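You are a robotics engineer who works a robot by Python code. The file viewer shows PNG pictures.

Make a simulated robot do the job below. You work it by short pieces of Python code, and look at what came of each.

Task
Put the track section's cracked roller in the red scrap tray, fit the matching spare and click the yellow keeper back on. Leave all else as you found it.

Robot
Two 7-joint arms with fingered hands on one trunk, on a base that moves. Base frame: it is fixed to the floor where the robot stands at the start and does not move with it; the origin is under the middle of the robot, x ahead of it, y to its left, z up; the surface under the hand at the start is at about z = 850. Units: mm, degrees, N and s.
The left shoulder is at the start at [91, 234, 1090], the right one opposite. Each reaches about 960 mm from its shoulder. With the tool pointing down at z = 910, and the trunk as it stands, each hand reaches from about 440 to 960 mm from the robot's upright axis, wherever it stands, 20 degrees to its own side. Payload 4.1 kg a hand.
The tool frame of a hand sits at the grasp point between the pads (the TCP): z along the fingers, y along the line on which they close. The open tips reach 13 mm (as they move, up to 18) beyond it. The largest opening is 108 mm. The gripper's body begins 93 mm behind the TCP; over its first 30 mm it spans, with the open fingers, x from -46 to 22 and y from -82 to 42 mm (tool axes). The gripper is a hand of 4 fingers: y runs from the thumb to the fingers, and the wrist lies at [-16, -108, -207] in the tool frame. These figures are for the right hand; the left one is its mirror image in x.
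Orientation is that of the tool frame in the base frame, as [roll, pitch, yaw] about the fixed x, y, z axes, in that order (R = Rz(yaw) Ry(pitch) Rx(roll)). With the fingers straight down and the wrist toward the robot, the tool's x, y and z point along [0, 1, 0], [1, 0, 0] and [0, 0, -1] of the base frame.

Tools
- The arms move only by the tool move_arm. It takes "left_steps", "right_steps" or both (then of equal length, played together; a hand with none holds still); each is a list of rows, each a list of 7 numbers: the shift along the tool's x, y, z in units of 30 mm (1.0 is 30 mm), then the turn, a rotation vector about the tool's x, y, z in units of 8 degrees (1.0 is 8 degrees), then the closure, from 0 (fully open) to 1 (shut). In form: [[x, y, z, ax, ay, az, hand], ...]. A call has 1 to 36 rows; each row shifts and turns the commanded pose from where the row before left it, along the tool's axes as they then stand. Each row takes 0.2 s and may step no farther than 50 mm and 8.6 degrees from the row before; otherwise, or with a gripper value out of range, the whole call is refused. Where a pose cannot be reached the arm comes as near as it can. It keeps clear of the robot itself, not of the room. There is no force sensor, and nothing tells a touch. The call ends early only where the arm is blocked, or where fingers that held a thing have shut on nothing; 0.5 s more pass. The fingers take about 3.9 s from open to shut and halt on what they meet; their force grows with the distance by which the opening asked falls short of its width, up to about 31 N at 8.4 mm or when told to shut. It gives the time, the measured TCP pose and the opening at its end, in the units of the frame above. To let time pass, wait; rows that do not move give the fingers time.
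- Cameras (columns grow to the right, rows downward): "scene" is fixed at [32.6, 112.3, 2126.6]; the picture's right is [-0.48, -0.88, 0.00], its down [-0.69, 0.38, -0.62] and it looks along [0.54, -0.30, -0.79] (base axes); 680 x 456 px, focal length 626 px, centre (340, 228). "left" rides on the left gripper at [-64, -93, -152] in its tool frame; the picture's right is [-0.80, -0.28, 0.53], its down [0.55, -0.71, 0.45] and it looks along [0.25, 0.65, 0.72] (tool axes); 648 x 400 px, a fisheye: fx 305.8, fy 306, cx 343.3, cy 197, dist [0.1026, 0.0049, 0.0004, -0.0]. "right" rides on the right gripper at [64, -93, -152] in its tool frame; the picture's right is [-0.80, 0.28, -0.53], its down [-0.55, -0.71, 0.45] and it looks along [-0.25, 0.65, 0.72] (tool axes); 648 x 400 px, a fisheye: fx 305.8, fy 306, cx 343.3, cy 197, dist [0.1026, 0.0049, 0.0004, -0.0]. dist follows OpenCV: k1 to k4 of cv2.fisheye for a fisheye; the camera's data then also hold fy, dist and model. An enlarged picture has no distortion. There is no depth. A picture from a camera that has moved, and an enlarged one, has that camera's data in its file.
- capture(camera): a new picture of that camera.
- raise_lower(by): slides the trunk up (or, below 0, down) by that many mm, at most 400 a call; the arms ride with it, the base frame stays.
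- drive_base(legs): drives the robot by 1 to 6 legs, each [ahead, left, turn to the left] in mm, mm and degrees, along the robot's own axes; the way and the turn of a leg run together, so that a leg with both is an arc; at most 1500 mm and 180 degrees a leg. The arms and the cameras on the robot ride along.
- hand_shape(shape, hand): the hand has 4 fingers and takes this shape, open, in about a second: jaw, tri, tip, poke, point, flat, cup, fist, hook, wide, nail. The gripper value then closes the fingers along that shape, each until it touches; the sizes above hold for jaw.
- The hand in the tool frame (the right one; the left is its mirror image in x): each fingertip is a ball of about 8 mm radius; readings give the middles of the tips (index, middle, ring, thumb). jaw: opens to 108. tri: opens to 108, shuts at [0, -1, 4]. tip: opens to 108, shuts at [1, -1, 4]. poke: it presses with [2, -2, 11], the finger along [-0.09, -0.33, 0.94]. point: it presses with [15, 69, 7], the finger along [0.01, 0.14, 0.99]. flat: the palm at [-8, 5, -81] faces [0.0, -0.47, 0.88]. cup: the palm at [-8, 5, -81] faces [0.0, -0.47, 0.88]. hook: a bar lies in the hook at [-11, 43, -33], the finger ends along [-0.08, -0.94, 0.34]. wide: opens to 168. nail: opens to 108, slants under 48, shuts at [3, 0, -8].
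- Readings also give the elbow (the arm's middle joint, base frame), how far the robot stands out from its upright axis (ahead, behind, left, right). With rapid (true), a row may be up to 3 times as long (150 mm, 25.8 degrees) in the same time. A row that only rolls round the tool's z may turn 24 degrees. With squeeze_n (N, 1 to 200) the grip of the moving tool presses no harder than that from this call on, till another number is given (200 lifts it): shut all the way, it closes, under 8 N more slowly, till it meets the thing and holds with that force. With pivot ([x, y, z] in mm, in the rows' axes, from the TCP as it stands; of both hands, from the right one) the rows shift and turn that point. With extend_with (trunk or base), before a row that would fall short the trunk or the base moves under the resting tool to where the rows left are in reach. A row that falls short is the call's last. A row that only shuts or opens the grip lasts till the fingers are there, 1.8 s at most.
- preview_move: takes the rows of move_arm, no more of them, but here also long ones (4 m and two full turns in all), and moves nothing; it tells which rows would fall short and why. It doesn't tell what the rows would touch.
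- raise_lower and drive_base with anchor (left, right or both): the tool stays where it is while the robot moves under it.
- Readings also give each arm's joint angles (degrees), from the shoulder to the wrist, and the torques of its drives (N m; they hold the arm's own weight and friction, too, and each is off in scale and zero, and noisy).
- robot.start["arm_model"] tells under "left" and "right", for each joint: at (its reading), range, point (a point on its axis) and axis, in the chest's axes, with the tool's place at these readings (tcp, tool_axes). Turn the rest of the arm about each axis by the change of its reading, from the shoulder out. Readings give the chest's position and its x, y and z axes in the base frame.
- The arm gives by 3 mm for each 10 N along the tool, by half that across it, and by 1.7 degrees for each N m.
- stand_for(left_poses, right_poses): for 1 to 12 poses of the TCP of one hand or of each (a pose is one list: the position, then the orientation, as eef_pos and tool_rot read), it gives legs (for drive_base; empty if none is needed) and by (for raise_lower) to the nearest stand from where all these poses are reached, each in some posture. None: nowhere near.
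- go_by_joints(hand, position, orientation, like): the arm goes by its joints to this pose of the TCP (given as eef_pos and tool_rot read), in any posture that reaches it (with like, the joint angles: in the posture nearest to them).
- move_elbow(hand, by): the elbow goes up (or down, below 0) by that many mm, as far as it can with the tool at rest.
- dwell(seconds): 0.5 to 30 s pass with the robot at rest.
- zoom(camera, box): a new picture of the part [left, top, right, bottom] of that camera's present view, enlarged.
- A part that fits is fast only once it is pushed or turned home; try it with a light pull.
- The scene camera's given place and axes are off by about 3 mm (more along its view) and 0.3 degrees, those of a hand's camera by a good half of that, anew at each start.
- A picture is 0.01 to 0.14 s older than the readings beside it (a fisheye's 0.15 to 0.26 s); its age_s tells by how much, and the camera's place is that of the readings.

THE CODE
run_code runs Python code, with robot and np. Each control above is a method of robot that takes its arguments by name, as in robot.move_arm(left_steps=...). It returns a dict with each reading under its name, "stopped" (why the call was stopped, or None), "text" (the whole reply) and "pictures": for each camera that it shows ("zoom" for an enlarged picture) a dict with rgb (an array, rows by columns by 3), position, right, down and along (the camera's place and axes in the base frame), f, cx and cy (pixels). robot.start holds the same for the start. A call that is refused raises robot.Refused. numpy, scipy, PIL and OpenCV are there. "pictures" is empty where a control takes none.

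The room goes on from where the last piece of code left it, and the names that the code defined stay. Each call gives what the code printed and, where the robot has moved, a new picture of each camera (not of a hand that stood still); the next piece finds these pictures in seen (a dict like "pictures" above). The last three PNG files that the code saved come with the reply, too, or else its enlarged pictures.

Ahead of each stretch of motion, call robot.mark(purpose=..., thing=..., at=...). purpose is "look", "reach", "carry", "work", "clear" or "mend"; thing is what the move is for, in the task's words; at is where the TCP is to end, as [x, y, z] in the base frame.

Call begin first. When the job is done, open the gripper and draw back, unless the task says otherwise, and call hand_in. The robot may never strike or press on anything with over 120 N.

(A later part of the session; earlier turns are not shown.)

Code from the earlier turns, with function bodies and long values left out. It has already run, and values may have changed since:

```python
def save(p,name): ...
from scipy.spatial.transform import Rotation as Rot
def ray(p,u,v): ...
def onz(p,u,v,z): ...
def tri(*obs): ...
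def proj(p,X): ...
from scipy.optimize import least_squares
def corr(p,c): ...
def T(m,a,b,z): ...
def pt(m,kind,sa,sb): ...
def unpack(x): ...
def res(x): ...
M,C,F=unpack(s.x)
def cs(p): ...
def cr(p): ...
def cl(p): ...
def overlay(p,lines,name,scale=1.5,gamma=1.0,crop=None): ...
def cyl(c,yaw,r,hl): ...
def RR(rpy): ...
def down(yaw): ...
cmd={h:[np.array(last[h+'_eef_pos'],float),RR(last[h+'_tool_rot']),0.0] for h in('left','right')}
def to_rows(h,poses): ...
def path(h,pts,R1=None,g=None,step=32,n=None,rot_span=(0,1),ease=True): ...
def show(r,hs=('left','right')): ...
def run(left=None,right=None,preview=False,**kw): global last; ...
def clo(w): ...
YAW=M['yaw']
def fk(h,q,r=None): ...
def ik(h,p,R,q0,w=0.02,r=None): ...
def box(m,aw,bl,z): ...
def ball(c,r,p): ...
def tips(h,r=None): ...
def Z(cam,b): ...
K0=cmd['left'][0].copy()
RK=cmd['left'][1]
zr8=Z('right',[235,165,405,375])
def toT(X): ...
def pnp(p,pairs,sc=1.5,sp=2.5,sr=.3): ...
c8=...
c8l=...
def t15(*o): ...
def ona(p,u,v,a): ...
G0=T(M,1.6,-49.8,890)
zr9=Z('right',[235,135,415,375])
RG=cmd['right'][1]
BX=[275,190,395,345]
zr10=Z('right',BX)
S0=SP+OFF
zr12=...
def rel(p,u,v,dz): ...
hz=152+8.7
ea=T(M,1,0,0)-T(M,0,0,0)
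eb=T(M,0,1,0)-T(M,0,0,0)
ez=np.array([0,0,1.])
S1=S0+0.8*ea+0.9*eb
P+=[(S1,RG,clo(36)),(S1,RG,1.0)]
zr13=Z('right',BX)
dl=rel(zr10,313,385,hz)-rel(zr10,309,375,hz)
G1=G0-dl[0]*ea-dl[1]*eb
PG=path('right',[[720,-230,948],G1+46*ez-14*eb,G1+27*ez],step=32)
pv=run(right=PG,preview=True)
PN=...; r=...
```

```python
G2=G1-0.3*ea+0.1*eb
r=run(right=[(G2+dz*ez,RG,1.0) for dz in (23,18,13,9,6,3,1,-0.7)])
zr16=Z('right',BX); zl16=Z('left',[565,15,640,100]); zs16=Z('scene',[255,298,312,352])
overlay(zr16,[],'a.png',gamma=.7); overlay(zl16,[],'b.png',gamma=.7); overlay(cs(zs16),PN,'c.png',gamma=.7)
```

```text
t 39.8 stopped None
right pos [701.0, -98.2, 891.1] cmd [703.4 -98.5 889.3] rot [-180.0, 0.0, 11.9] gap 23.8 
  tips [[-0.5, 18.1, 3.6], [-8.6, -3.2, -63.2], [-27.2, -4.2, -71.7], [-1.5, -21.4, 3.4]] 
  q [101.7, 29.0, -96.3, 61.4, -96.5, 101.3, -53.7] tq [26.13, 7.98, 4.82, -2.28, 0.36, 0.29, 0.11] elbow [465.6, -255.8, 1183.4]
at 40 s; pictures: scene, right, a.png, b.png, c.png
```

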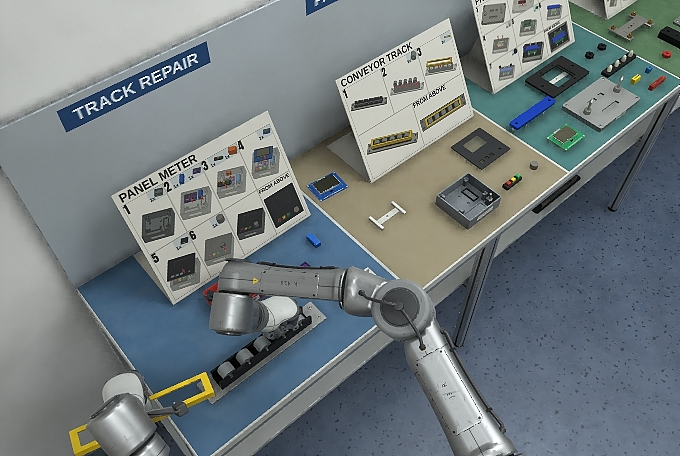

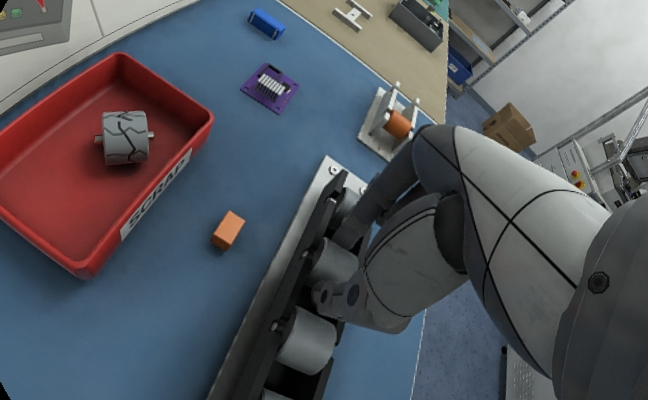

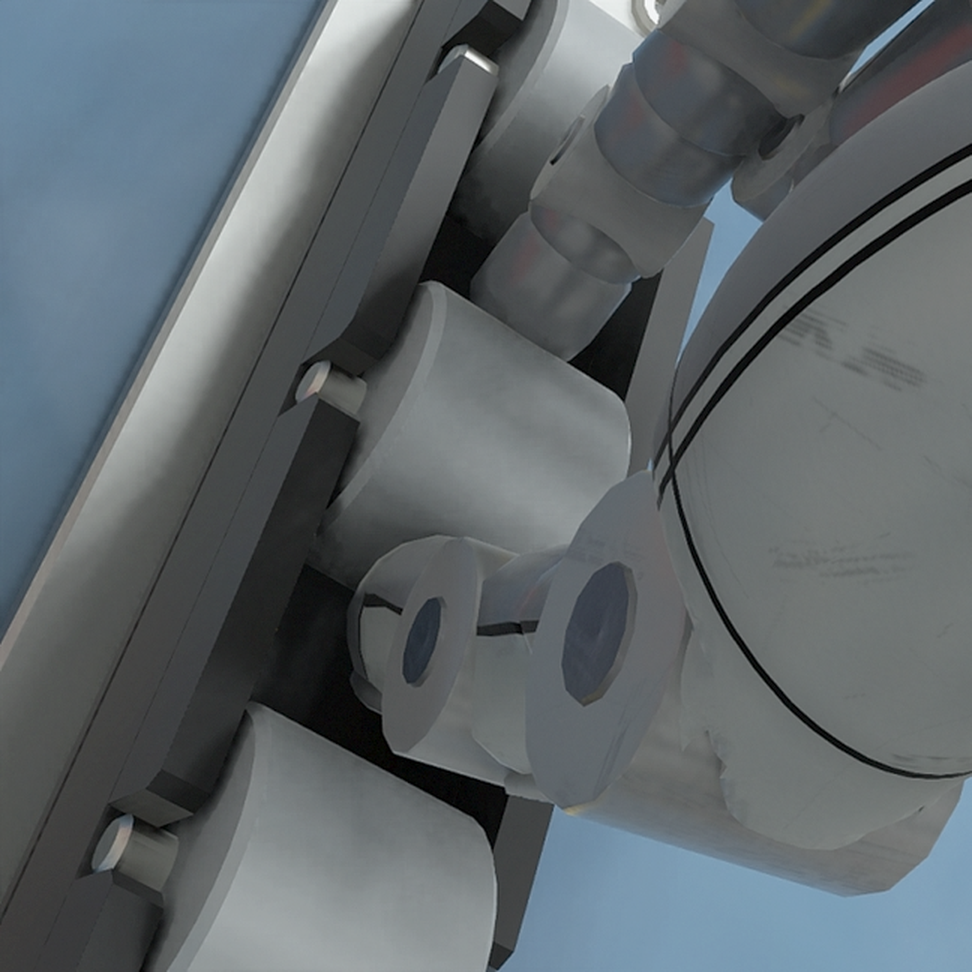

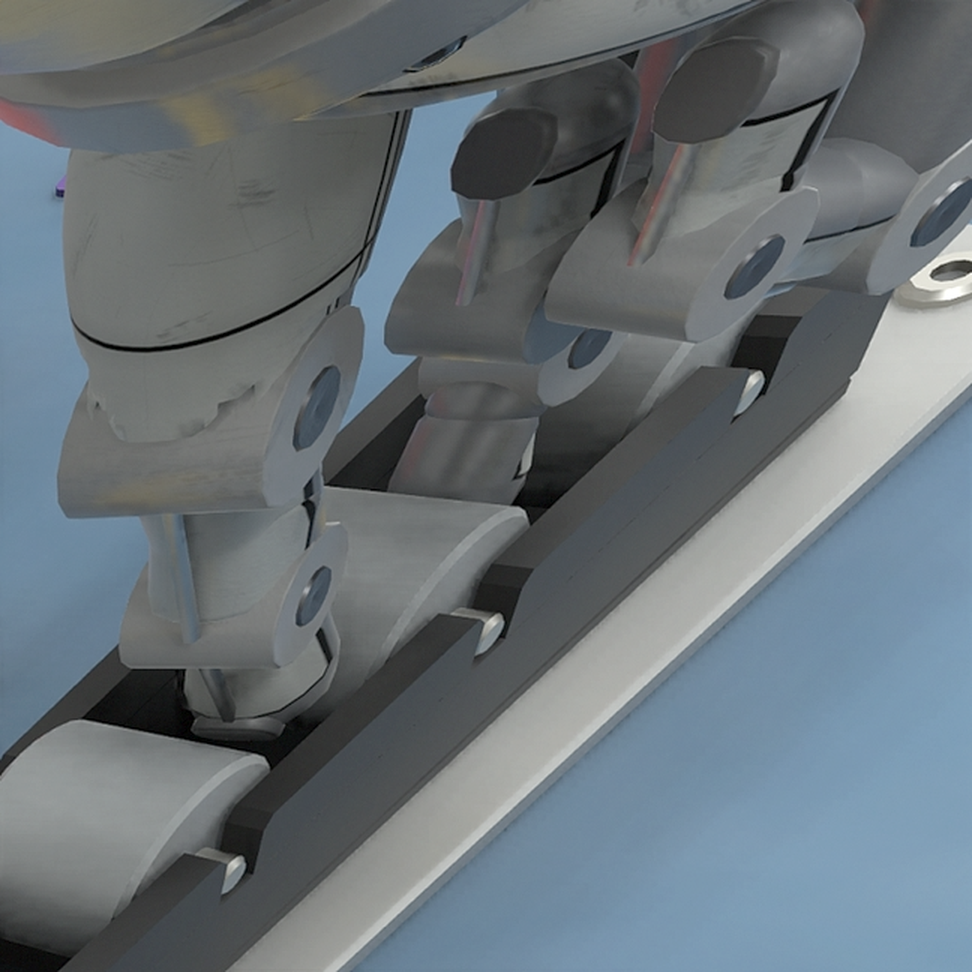

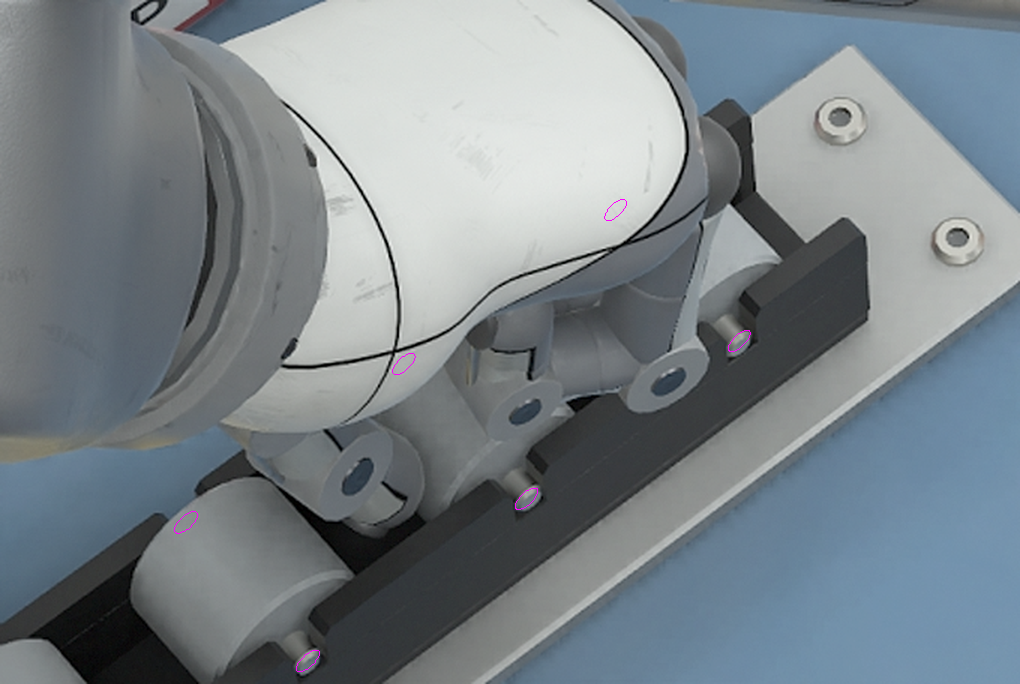

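```python
robot.mark(purpose='clear',thing='matching spare roller',at=[650.,-330.,1020.])
p0=cmd['right'][0].copy()
r=run(right=[(p0,RG,clo(32))])
r=run(right=[(p0+dz*ez,RG,clo(32)) for dz in (3,9,18,30,45)])
zr17=Z('right',[235,165,405,375]); overlay(zr17,[],'c.png',gamma=.7,scale=1.2)
PR=path('right',[[690,-150,985],[650,-330,1020]],down(80),clo(60),step=36)
PL=[tuple(cmd['left'])]*3+path('left',[K0+[-22,60,72],K0+28*ez],RK,step=32,rot_span=(0,.8))
pv=run(left=PL,right=PR,preview=True)
```

```text
t 41.1 stopped None
right pos [699.6, -98.2, 889.7] cmd [703.4 -98.5 889.3] rot [-180.0, 0.1, 11.9] gap 32.2 
  tips [[-0.4, 23.3, 3.8], [-8.6, -3.2, -63.2], [-27.2, -4.2, -71.7], [-1.5, -24.3, 2.8]] 
  q [101.6, 28.9, -96.4, 61.5, -96.5, 101.3, -53.6] tq [28.58, 7.84, 5.79, -2.77, 0.29, 0.35, 0.22] elbow [463.8, -253.7, 1183.0]
t 42.6 stopped None
right pos [702.1, -97.9, 935.1] cmd [703.4 -98.5 934.3] rot [-180.0, 0.0, 11.9] gap 32.1 
  tips [[0.3, 23.7, 4.8], [-9.0, -5.0, -52.2], [-27.0, -8.1, -59.7], [-1.5, -24.3, 2.8]] 
  q [104.9, 30.1, -95.4, 60.7, -95.2, 104.0, -56.2] tq [27.76, 7.71, 5.88, -3.15, 0.25, 0.29, 0.21] elbow [460.4, -257.2, 1208.1]
16 rows: every row is in reach
left fingertips at the last pose, as now bent (base frame): [[719.0, -56.0, 911.0], [715.0, -37.0, 911.0], [712.0, -20.0, 915.0], [664.0, -56.0, 912.0]]
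right fingertips at the last pose, as now bent (base frame): [[672.0, -334.0, 1016.0], [641.0, -338.0, 1072.0], [635.0, -355.0, 1080.0], [623.0, -328.0, 1017.0]]
at 43 s; pictures: scene, right, c.png
```

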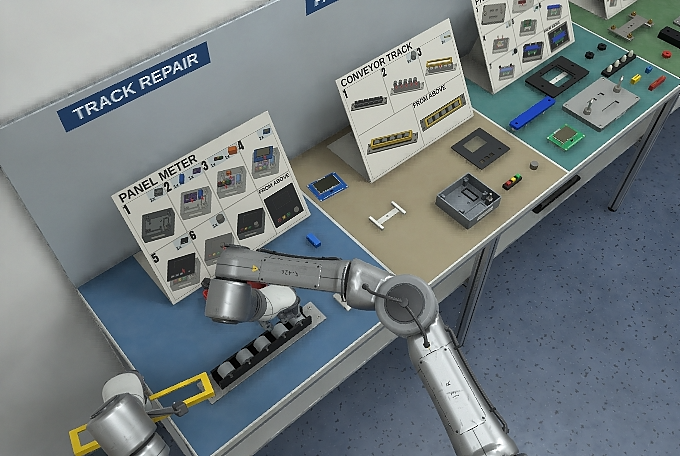

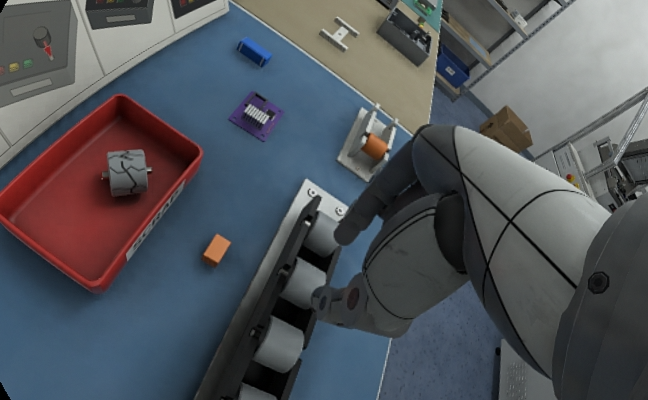

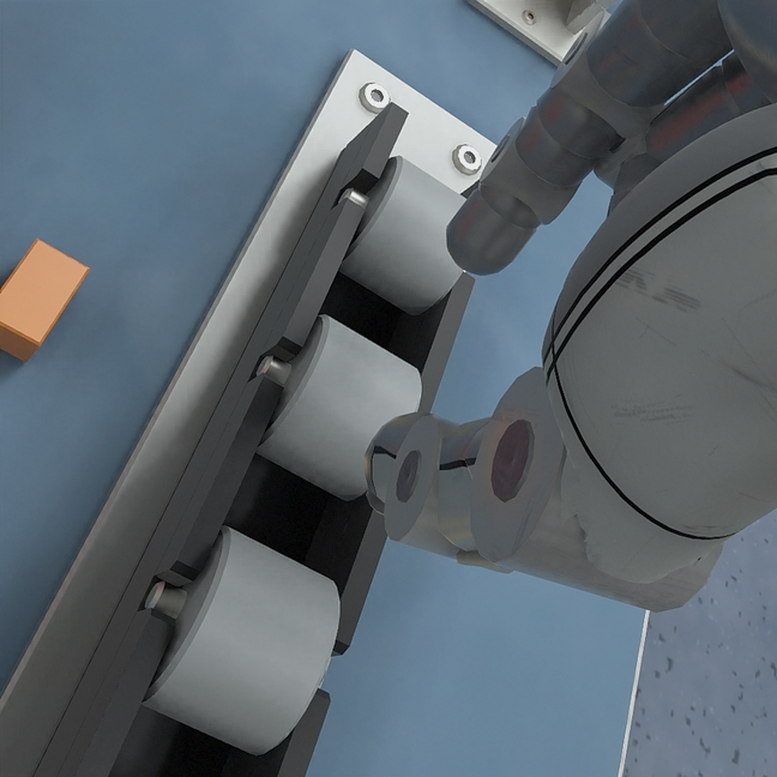

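```python
robot.mark(purpose='carry',thing='yellow keeper',at=[float(a) for a in K0])
PR=path('right',[[690,-150,985],[650,-330,1020]],down(80),0.0,step=36)
PL=[tuple(cmd['left'])]*3+path('left',[K0+[-22,60,76],K0+30*ez],RK,step=32,rot_span=(0,.8))
r=run(left=PL,right=PR)
def KLz(dz): return [box(M,M['kw'],M['kl'],M['kz']+dz),box(M,M['ww'],M['wl'],M['kz']+dz),box(M,M['pw'],M['pl'],M['pz'])]
def Zat(cam,X,hw,hh=None):
    u,v=proj(robot.capture(camera=cam)['pictures'][cam],X)[0]; hh=hh or hw
    W,Hh=(680,456) if cam=='scene' else (648,400)
    return Z(cam,[max(0,u-hw),max(0,v-hh),min(W,u+hw),min(Hh,v+hh)])
zl18=Z('left',[480,100,630,240]); zr18=Zat('right',T(M,0,-115,890),65); zs18=Z('scene',[195,340,265,405])
overlay(zl18,KLz(30),'a.png',gamma=.8); overlay(zr18,KLz(30),'b.png',gamma=.8); overlay(cs(zs18),KLz(30),'c.png',gamma=.8)
```

```text
t 47.0 stopped None
left pos [690.9, -54.4, 916.9] cmd [691.6 -52.5 915.5] rot [179.9, 0.0, 102.0] gap 35.3 
  tips [[-9.4, 27.0, 4.0], [9.4, 26.5, 4.0], [27.4, 28.2, 0.3], [2.4, -28.3, 3.1]] 
  q [85.4, 25.7, -71.4, 96.3, 51.2, -96.2, 96.6] tq [25.82, 7.72, 11.49, -0.62, -1.58, -0.02, -0.26] elbow [474.8, 266.1, 1082.4]
right pos [648.2, -328.8, 1020.7] cmd [ 650. -330. 1020.] rot [179.8, 0.2, 79.9] gap 103.4 
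  tips [[0.9, 60.5, 4.3], [-8.8, -4.3, -51.4], [-27.0, -8.1, -59.7], [-6.8, -60.4, 2.7]] 
  q [103.7, 82.0, -90.6, 97.6, -96.7, 65.6, -129.0] tq [19.98, 1.82, 8.15, -2.3, 0.5, -0.72, 0.14] elbow [274.7, -536.7, 1240.8]
at 47 s; pictures: scene, right, left, a.png, b.png, c.png
```

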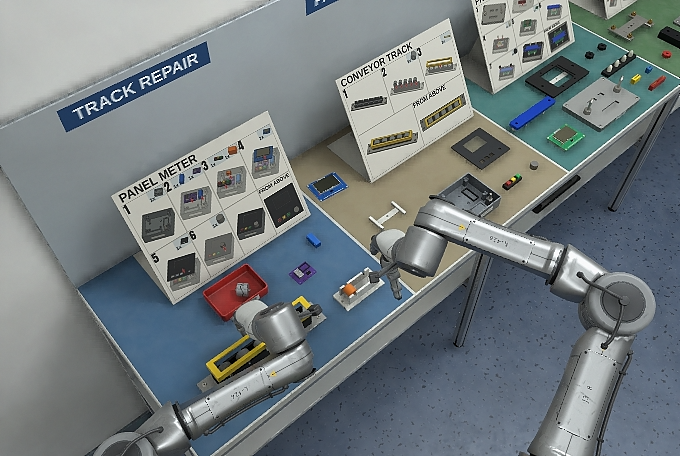

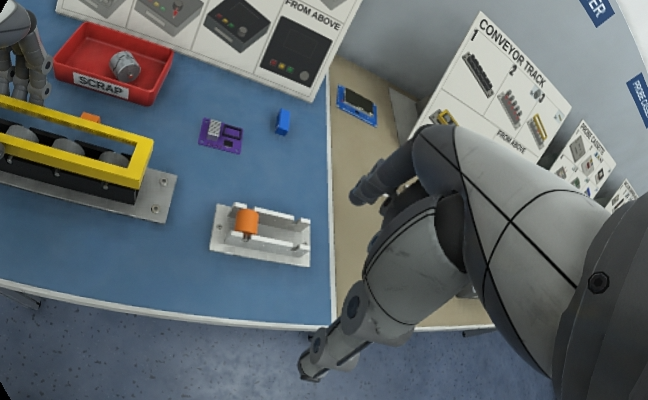

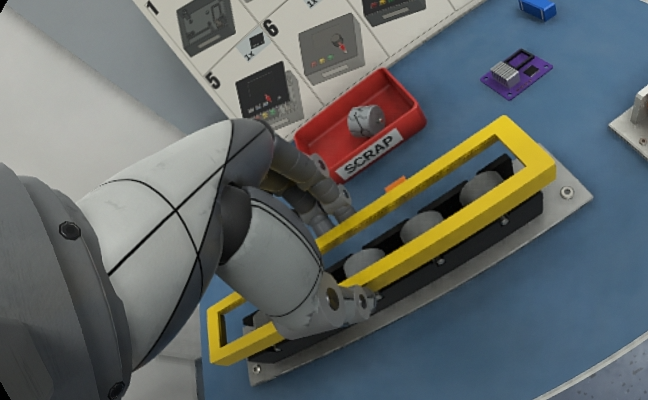

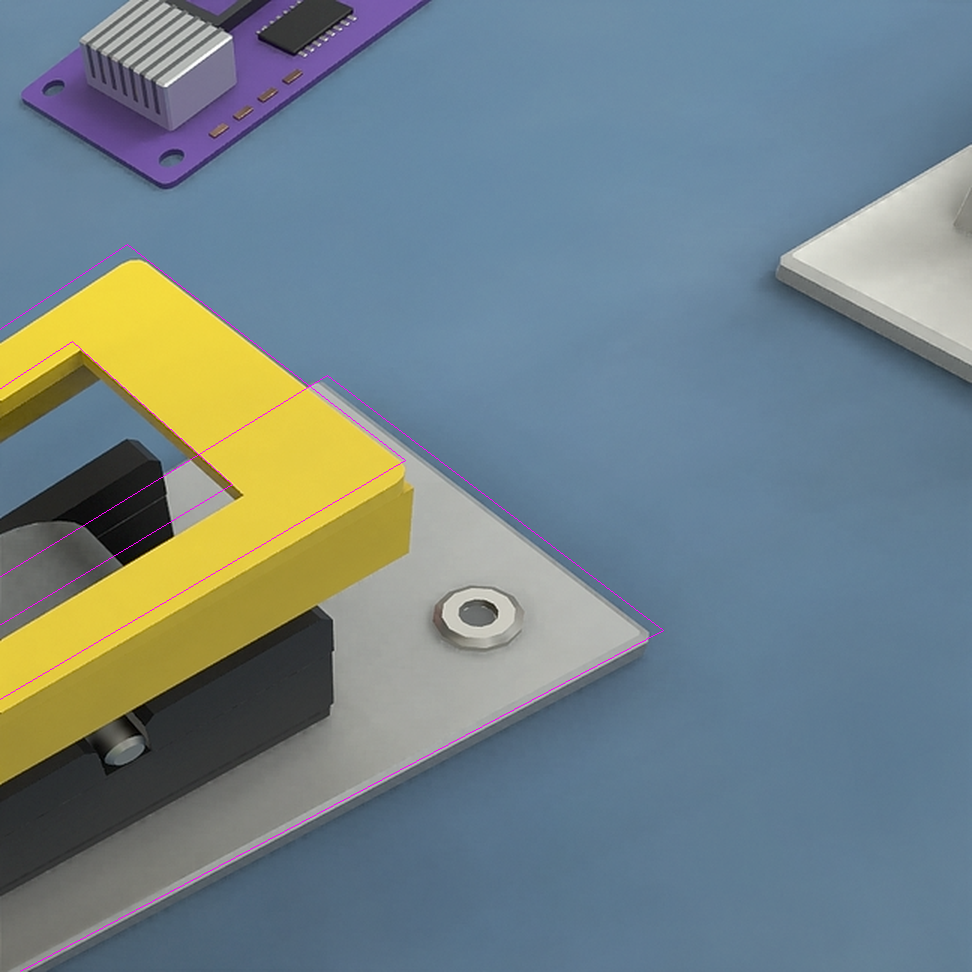

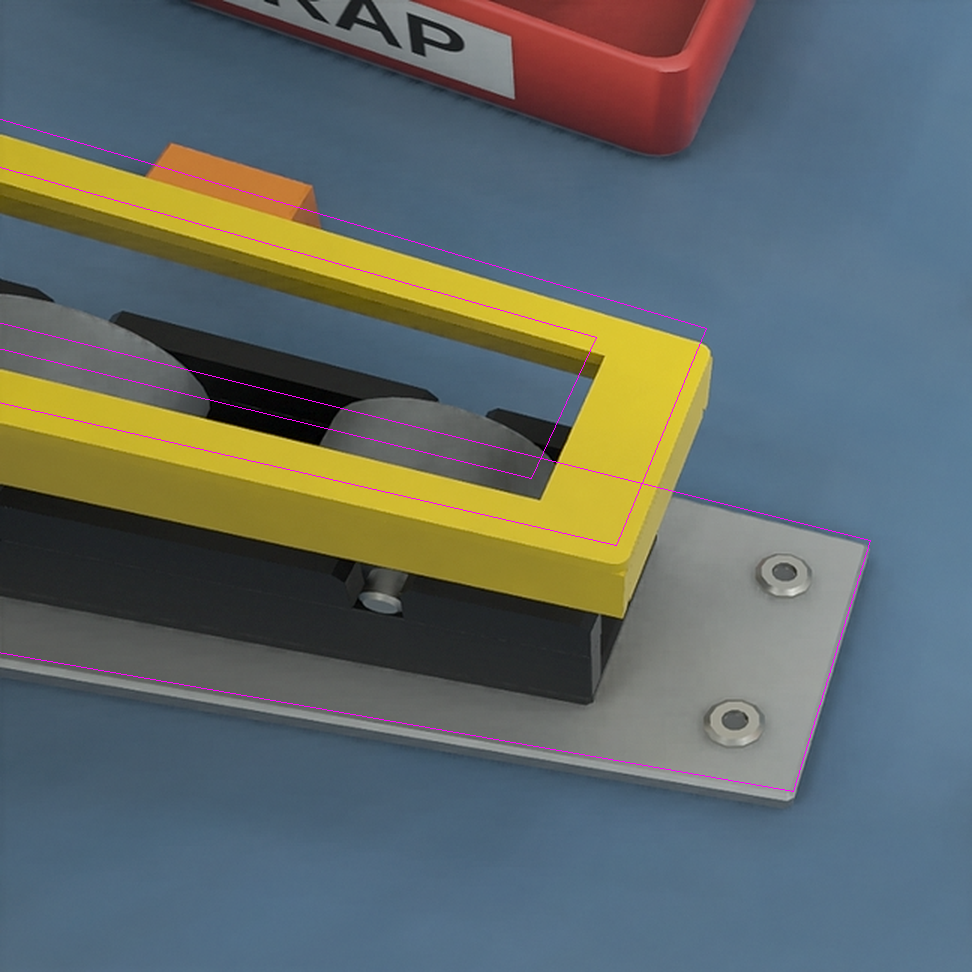

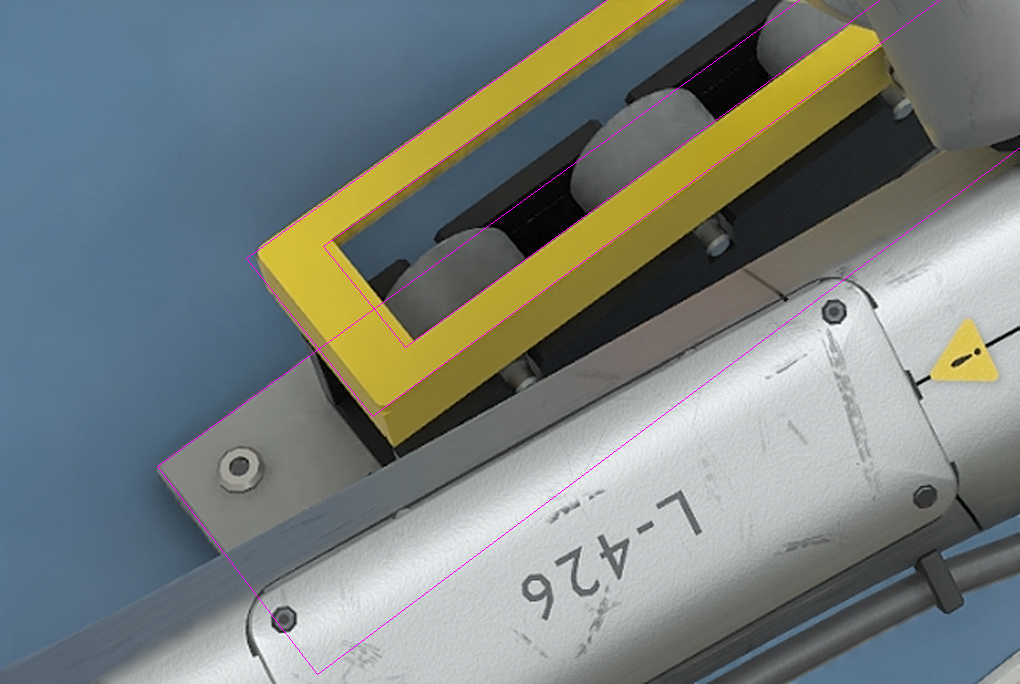

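```python
zl19=Z('left',[195,280,305,395]); zs19=Z('scene',[272,288,332,338])
overlay(zl19,[],'a.png',gamma=.8); overlay(cs(zs19),[],'b.png',gamma=.8); overlay(cs(zs18),[],'c.png',gamma=.8)
```

```text
at 47 s; pictures: a.png, b.png, c.png
```

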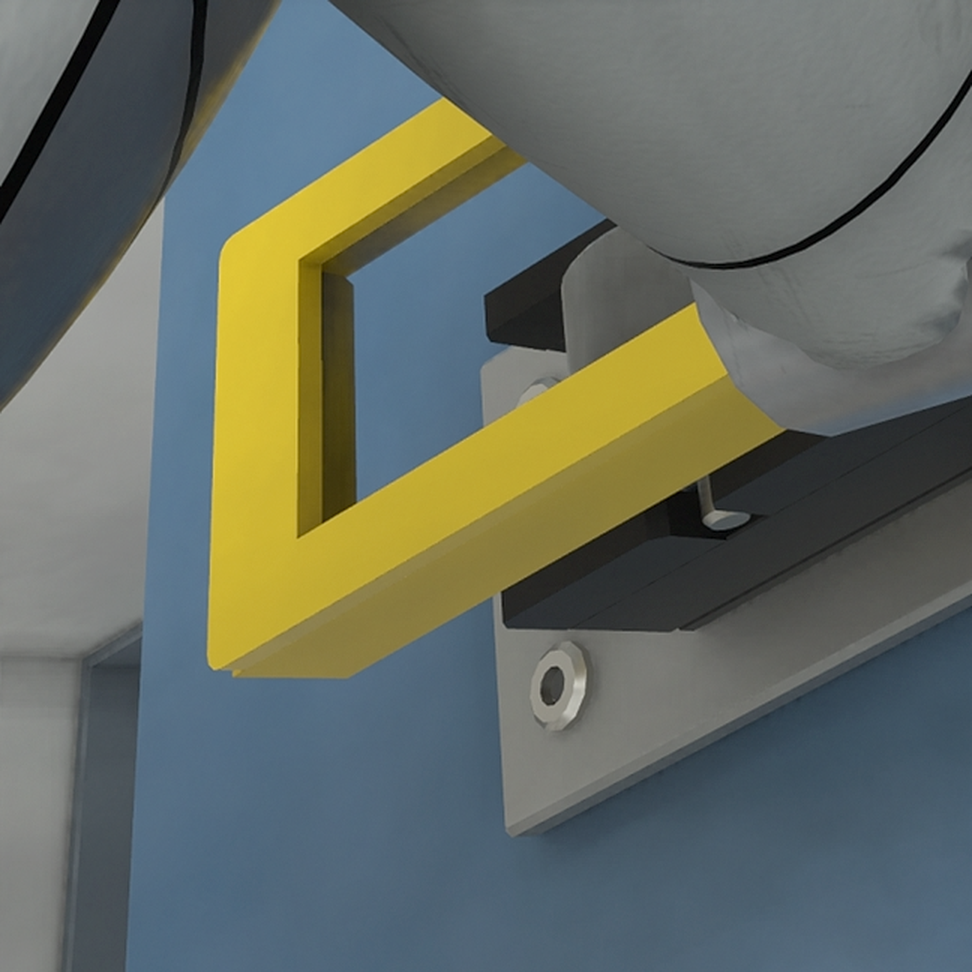

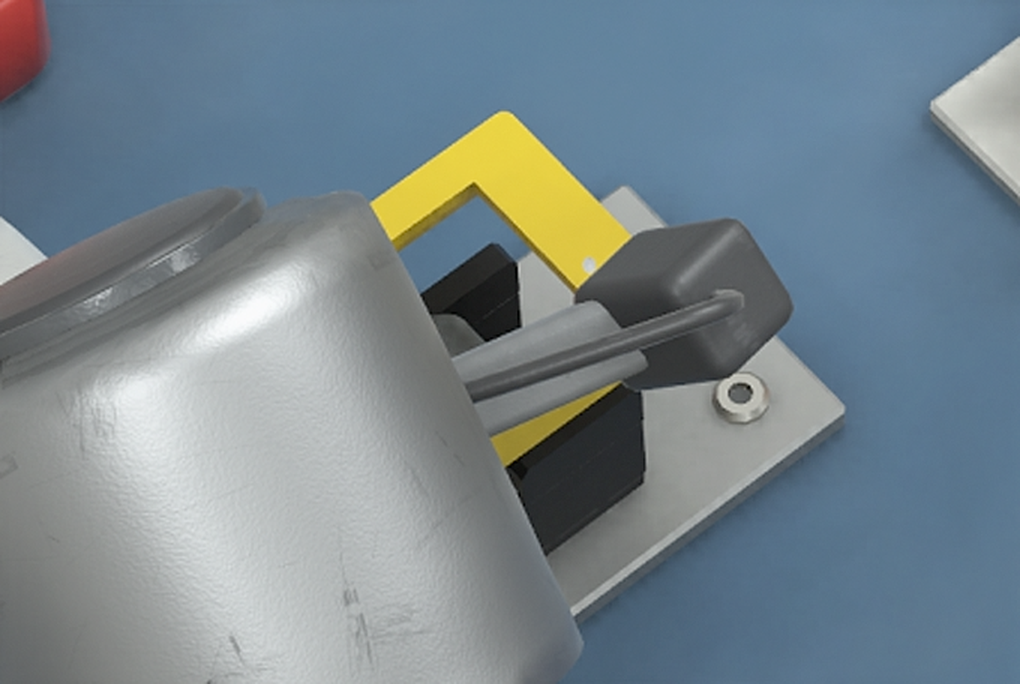

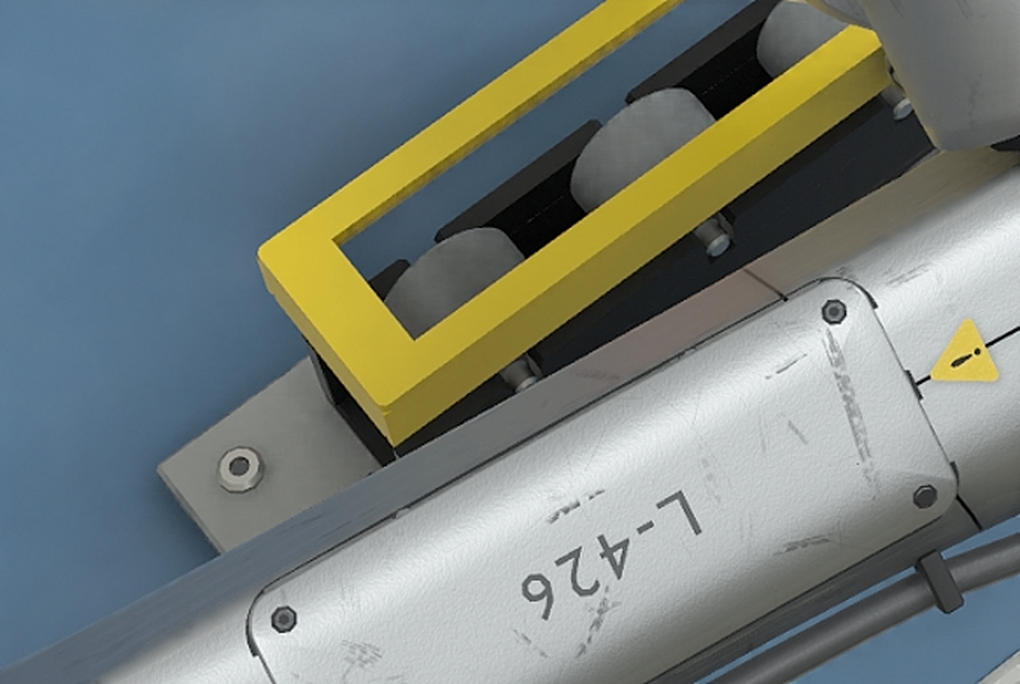

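```python
def corr2(p,c): return corr(p,c)
def fitK(ob,dz0):
    cen=T(M,0,0,M['kz']); Bm=np.stack([ea,eb,ez],1)
    def f(x):
        cc={'s':x[6:12],'r':x[12:18],'l':x[18:24]}; r=[]
        for cam,p,k,sa,sb,u,v in ob:
            X=T(M,sa*17.8,sb,881.3) if k=='pin' else pt(M,k,sa,sb)
            if k in('w','k','kb'): X=cen+Bm@x[:3]+Rot.from_rotvec(Bm@np.radians(x[3:6])).apply(X-cen)
            r+=list(proj(corr(p,cc[cam]),X)[0]-np.array([u,v])/1.5)
        return np.r_[r,cc['s']/[.5,.5,.5,.02,.02,.02],cc['r']/[2.5,2.5,2.5,.3,.3,.3],cc['l']/[2.5,2.5,2.5,.3,.3,.3]]
    x=np.zeros(24);x[2]=dz0
    s=least_squares(f,x); sd=np.sqrt(np.diag(np.linalg.inv(s.jac.T@s.jac)))
    print('keeper da db dz, rot a b z',np.round(s.x[:6],2).tolist(),'sd',np.round(sd[:6],2).tolist(),'rms',np.sqrt(np.mean(s.fun[:-18]**2))); print(s.fun[:-18]); return s.x
ob=[('l',zl18,'w',1,-1,80,351),('l',zl18,'w',-1,-1,244,495),('l',zl18,'s',-1,-1,479,613),('l',zl18,'p',-1,-1,651,636),('l',zl18,'pin',-1,-96,125,750),
('l',zl19,'w',1,1,299,259),('l',zl19,'w',-1,1,297,539),('l',zl19,'s',-1,1,553,686),('l',zl19,'p',-1,1,508,838),('l',zl19,'pin',-1,96,727,520),
('r',zr18,'w',1,-1,605,356),('r',zr18,'w',-1,-1,541,499),('r',zr18,'s',1,-1,784,572),('r',zr18,'s',-1,-1,735,720),('r',zr18,'p',1,-1,869,546),('r',zr18,'p',-1,-1,795,798),('r',zr18,'pin',-1,-96,380,602),
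('s',cs(zs19),'w',1,-1,475,183),('s',cs(zs19),'s',-1,-1,741,394),('s',cs(zs18),'w',1,1,332,239),('s',cs(zs18),'w',-1,1,414,340),('s',cs(zs18),'s',1,1,240,466)]
xk=fitK(ob,30)
```

```text
keeper da db dz, rot a b z [-0.66, -1.97, 30.34, 0.83, -0.09, -0.01] sd [0.2, 0.15, 0.24, 0.13, 0.43, 0.09] rms 0.5585780425310658
[ 1.2  0.2 -0.8 -0.3  0.1  0.   0.1  0.1 -0.2 -0.  -0.5  1.6  0.4 -1.3  0.   1.1 -0.1 -0.5 -0.1 -0.7 -0.4 -0.1  0.1 -0.1  0.6  0.1  0.6  0.1 -0.2 -0.2 -1.6
  0.6  0.7 -0.3  0.1  0.  -0.4 -0.1  0.2 -0.1 -0.  -0.1  0.1  0.3]
at 47 s; pictures: none, as the robot has not moved
```

```python
RK2=Rot.from_rotvec(ea*np.radians(-0.8))*RK
K1=K0+0.6*ea+1.9*eb-0.3*ez
r=run(left=[(K1+dz*ez,RK2,1.0) for dz in (26,21,17)])
zl20=Z('left',[480,100,630,240]); zl21=Z('left',[195,280,305,395]); zr20=Zat('right',T(M,0,-115,890),65); zs20=Z('scene',[195,340,265,405])
overlay(zl20,[],'a.png',gamma=.8); overlay(corr(zr20,xk[12:18]),KLz(17),'b.png',gamma=.8); overlay(cs(zs20),KLz(17),'c.png',gamma=.8)
```

```text
t 48.9 stopped None
left pos [691.9, -50.1, 903.7] cmd [691.8 -50.5 902.2] rot [179.9, 0.6, 102.1] gap 35.3 
  tips [[-9.4, 27.0, 4.0], [9.4, 26.5, 4.0], [27.4, 28.2, 0.3], [2.4, -28.3, 3.1]] 
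  q [84.4, 26.3, -72.7, 97.0, 50.3, -94.5, 97.6] tq [26.29, 7.51, 12.13, 0.05, -1.54, -0.09, -0.18] elbow [474.6, 270.6, 1076.5]
at 49 s; pictures: scene, left, a.png, b.png, c.png
```

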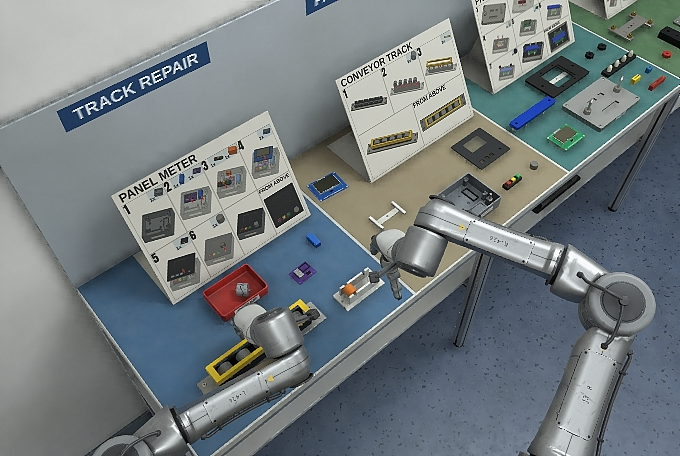

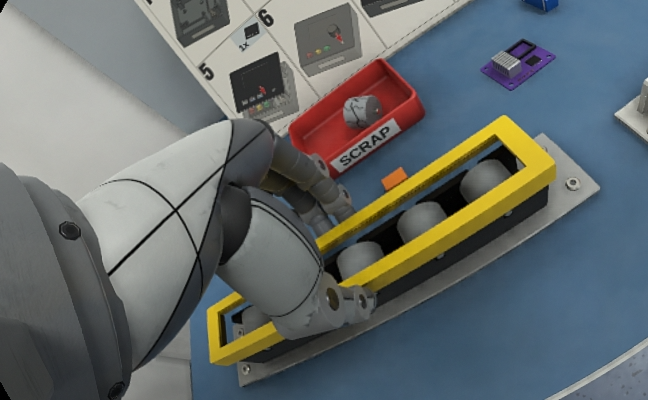

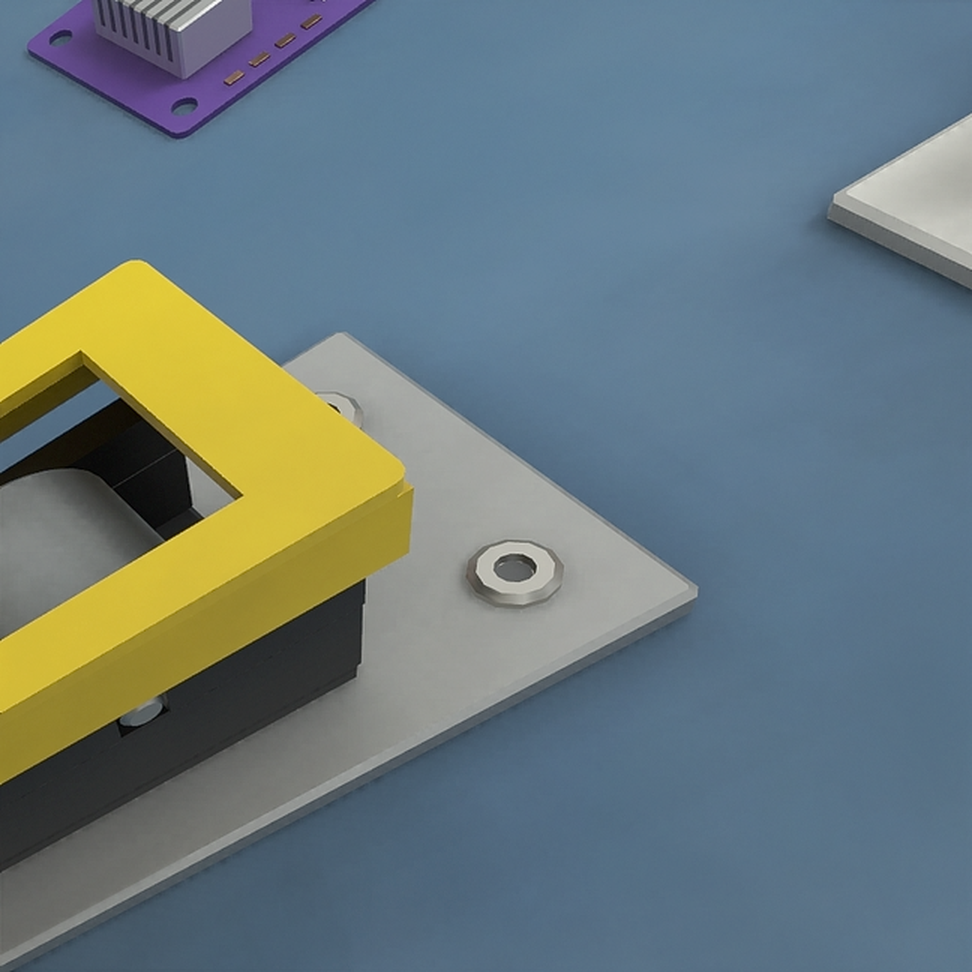

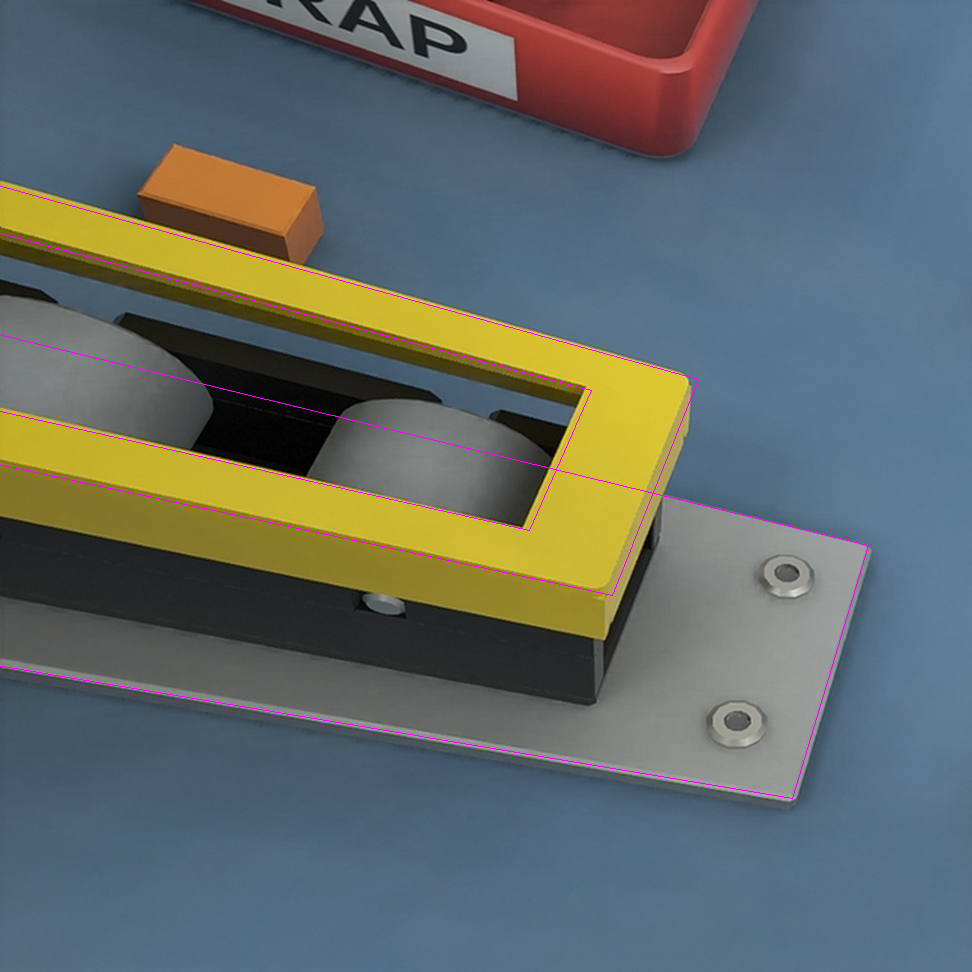

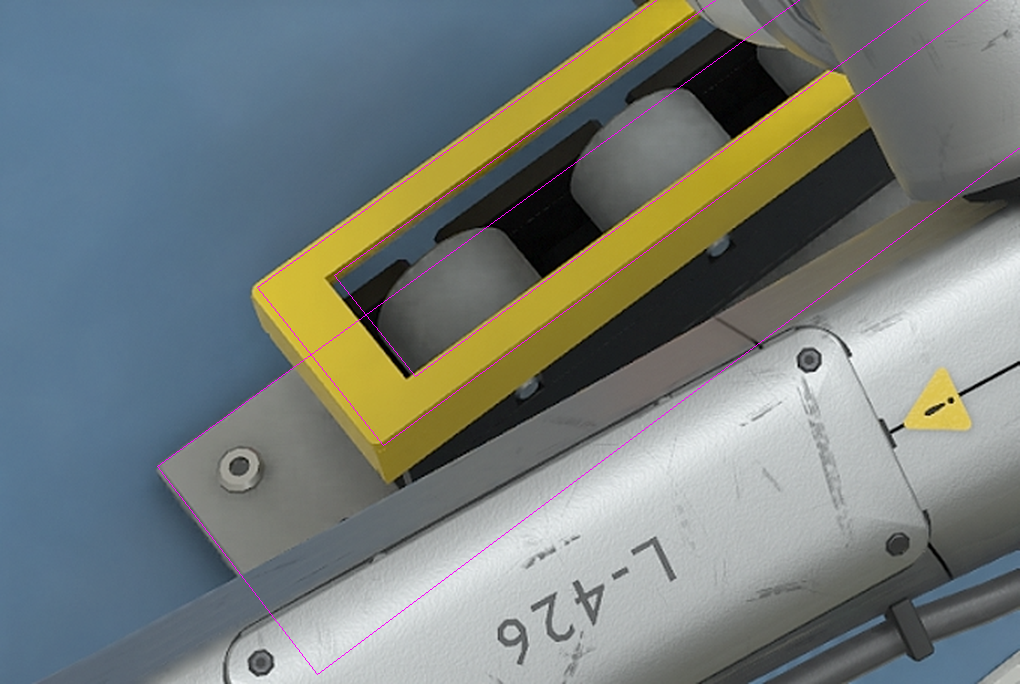

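```python
K2=K1-1.1*eb-0.2*ea
r=run(left=[(K2+dz*ez,RK2,1.0) for dz in (15,12,9,6,3,0.5)])
def look():
    a=Z('left',[480,100,630,240]); b=Zat('right',T(M,0,-115,890),65); c=Z('scene',[195,340,265,405])
    overlay(a,[],'a.png',gamma=.8); overlay(corr(b,xk[12:18]),KLz(0),'b.png',gamma=.8); overlay(cs(c),KLz(0),'c.png',gamma=.8)
    return a,b,c
v1=look()
```

```text
t 50.6 stopped None
left pos [690.1, -51.4, 888.8] cmd [691.8 -51.7 885.7] rot [179.9, 0.6, 102.1] gap 35.3 
  tips [[-9.4, 27.0, 4.0], [9.4, 26.5, 4.0], [27.4, 28.2, 0.3], [2.4, -28.3, 3.1]] 
  q [83.2, 25.8, -73.5, 96.8, 48.9, -93.9, 98.1] tq [24.51, 6.82, 11.1, -0.81, -1.37, -0.02, -0.28] elbow [472.1, 269.9, 1065.2]
at 51 s; pictures: scene, left, a.png, b.png, c.png
```

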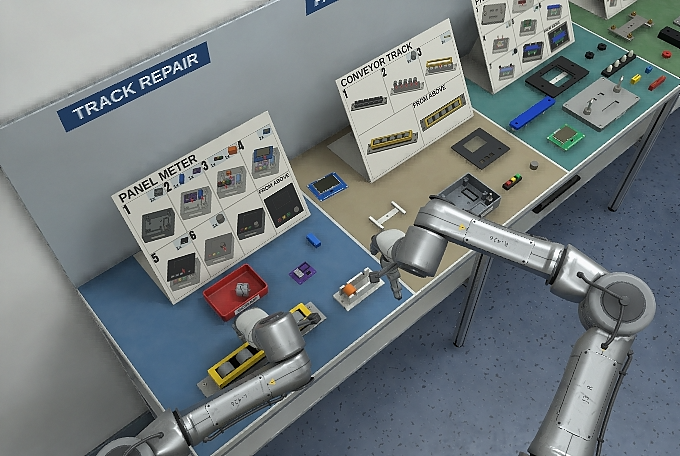

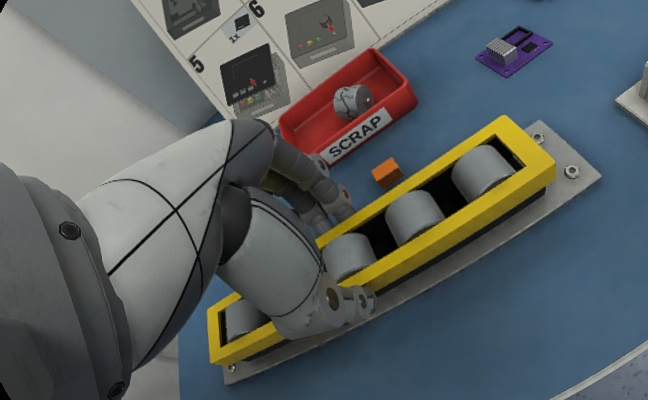

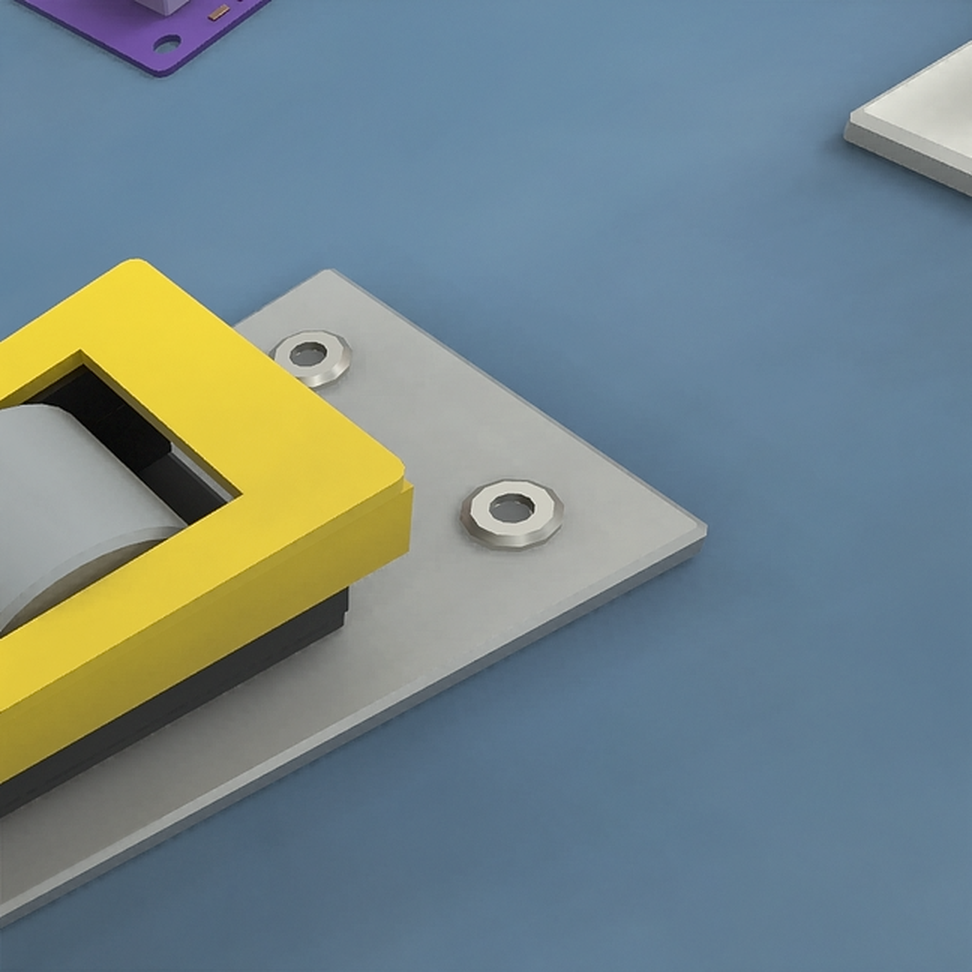

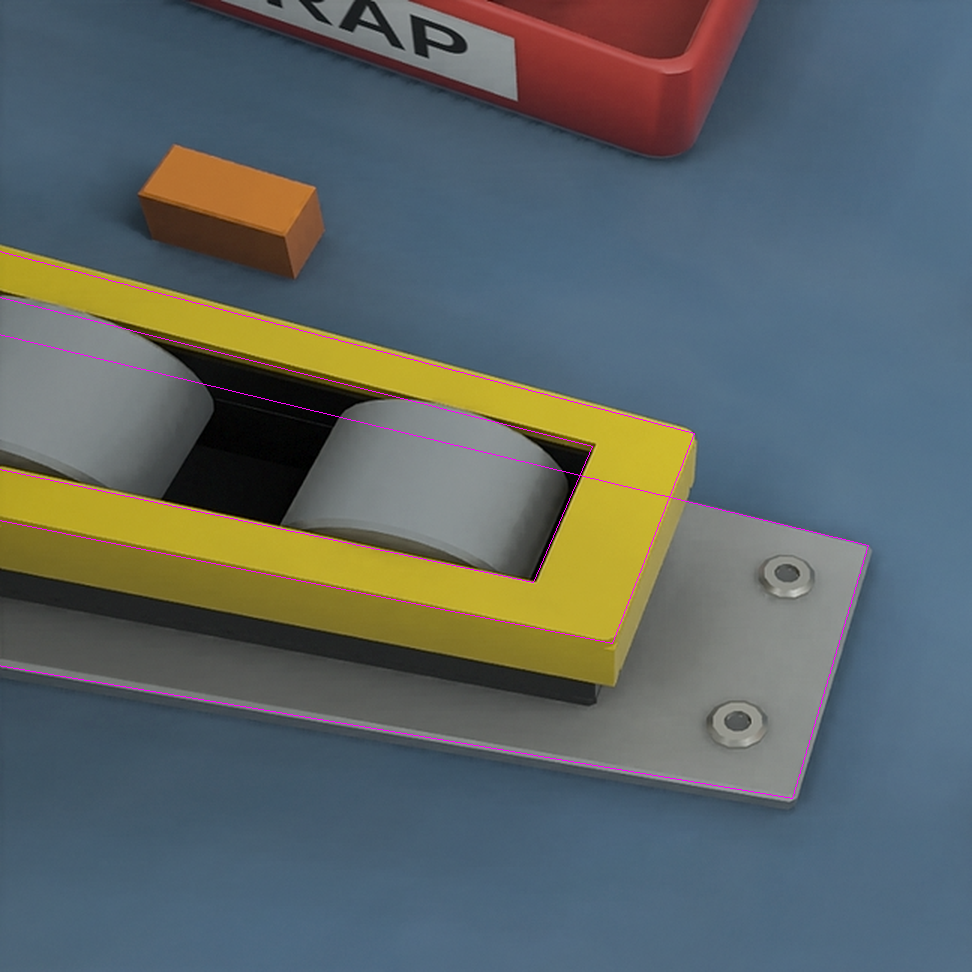

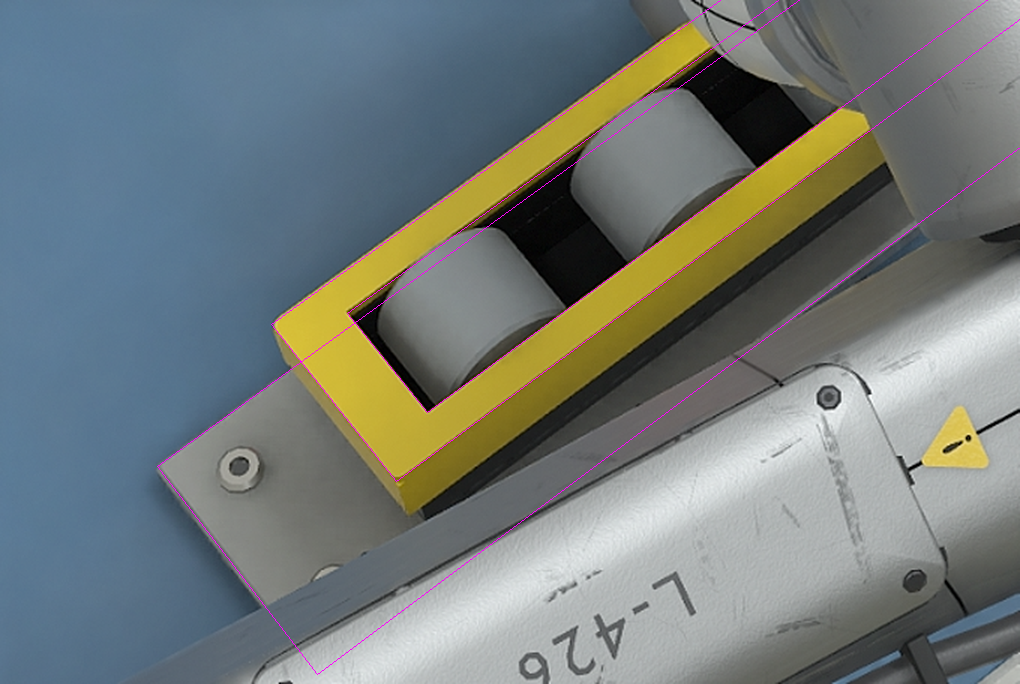

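```python
robot.mark(purpose='work',thing='yellow keeper',at=[float(a) for a in K2-7*ez])
r=run(left=[(K2+dz*ez,RK2,1.0) for dz in (-1.5,-3.5,-5.5,-7)])
v2=look()
```

```text
t 51.9 stopped None
left pos [691.3, -51.4, 885.8] cmd [691.8 -51.7 878.2] rot [179.6, 0.6, 102.1] gap 35.4 
  tips [[-9.4, 27.0, 4.0], [9.4, 26.5, 4.0], [27.4, 28.2, 0.3], [2.4, -28.3, 3.1]] 
  q [83.0, 25.5, -73.6, 96.3, 48.5, -93.6, 98.0] tq [19.02, 4.7, 7.24, -0.95, 0.02, 0.29, -0.25] elbow [472.5, 269.8, 1065.0]
at 52 s; pictures: scene, a.png, b.png, c.png
```

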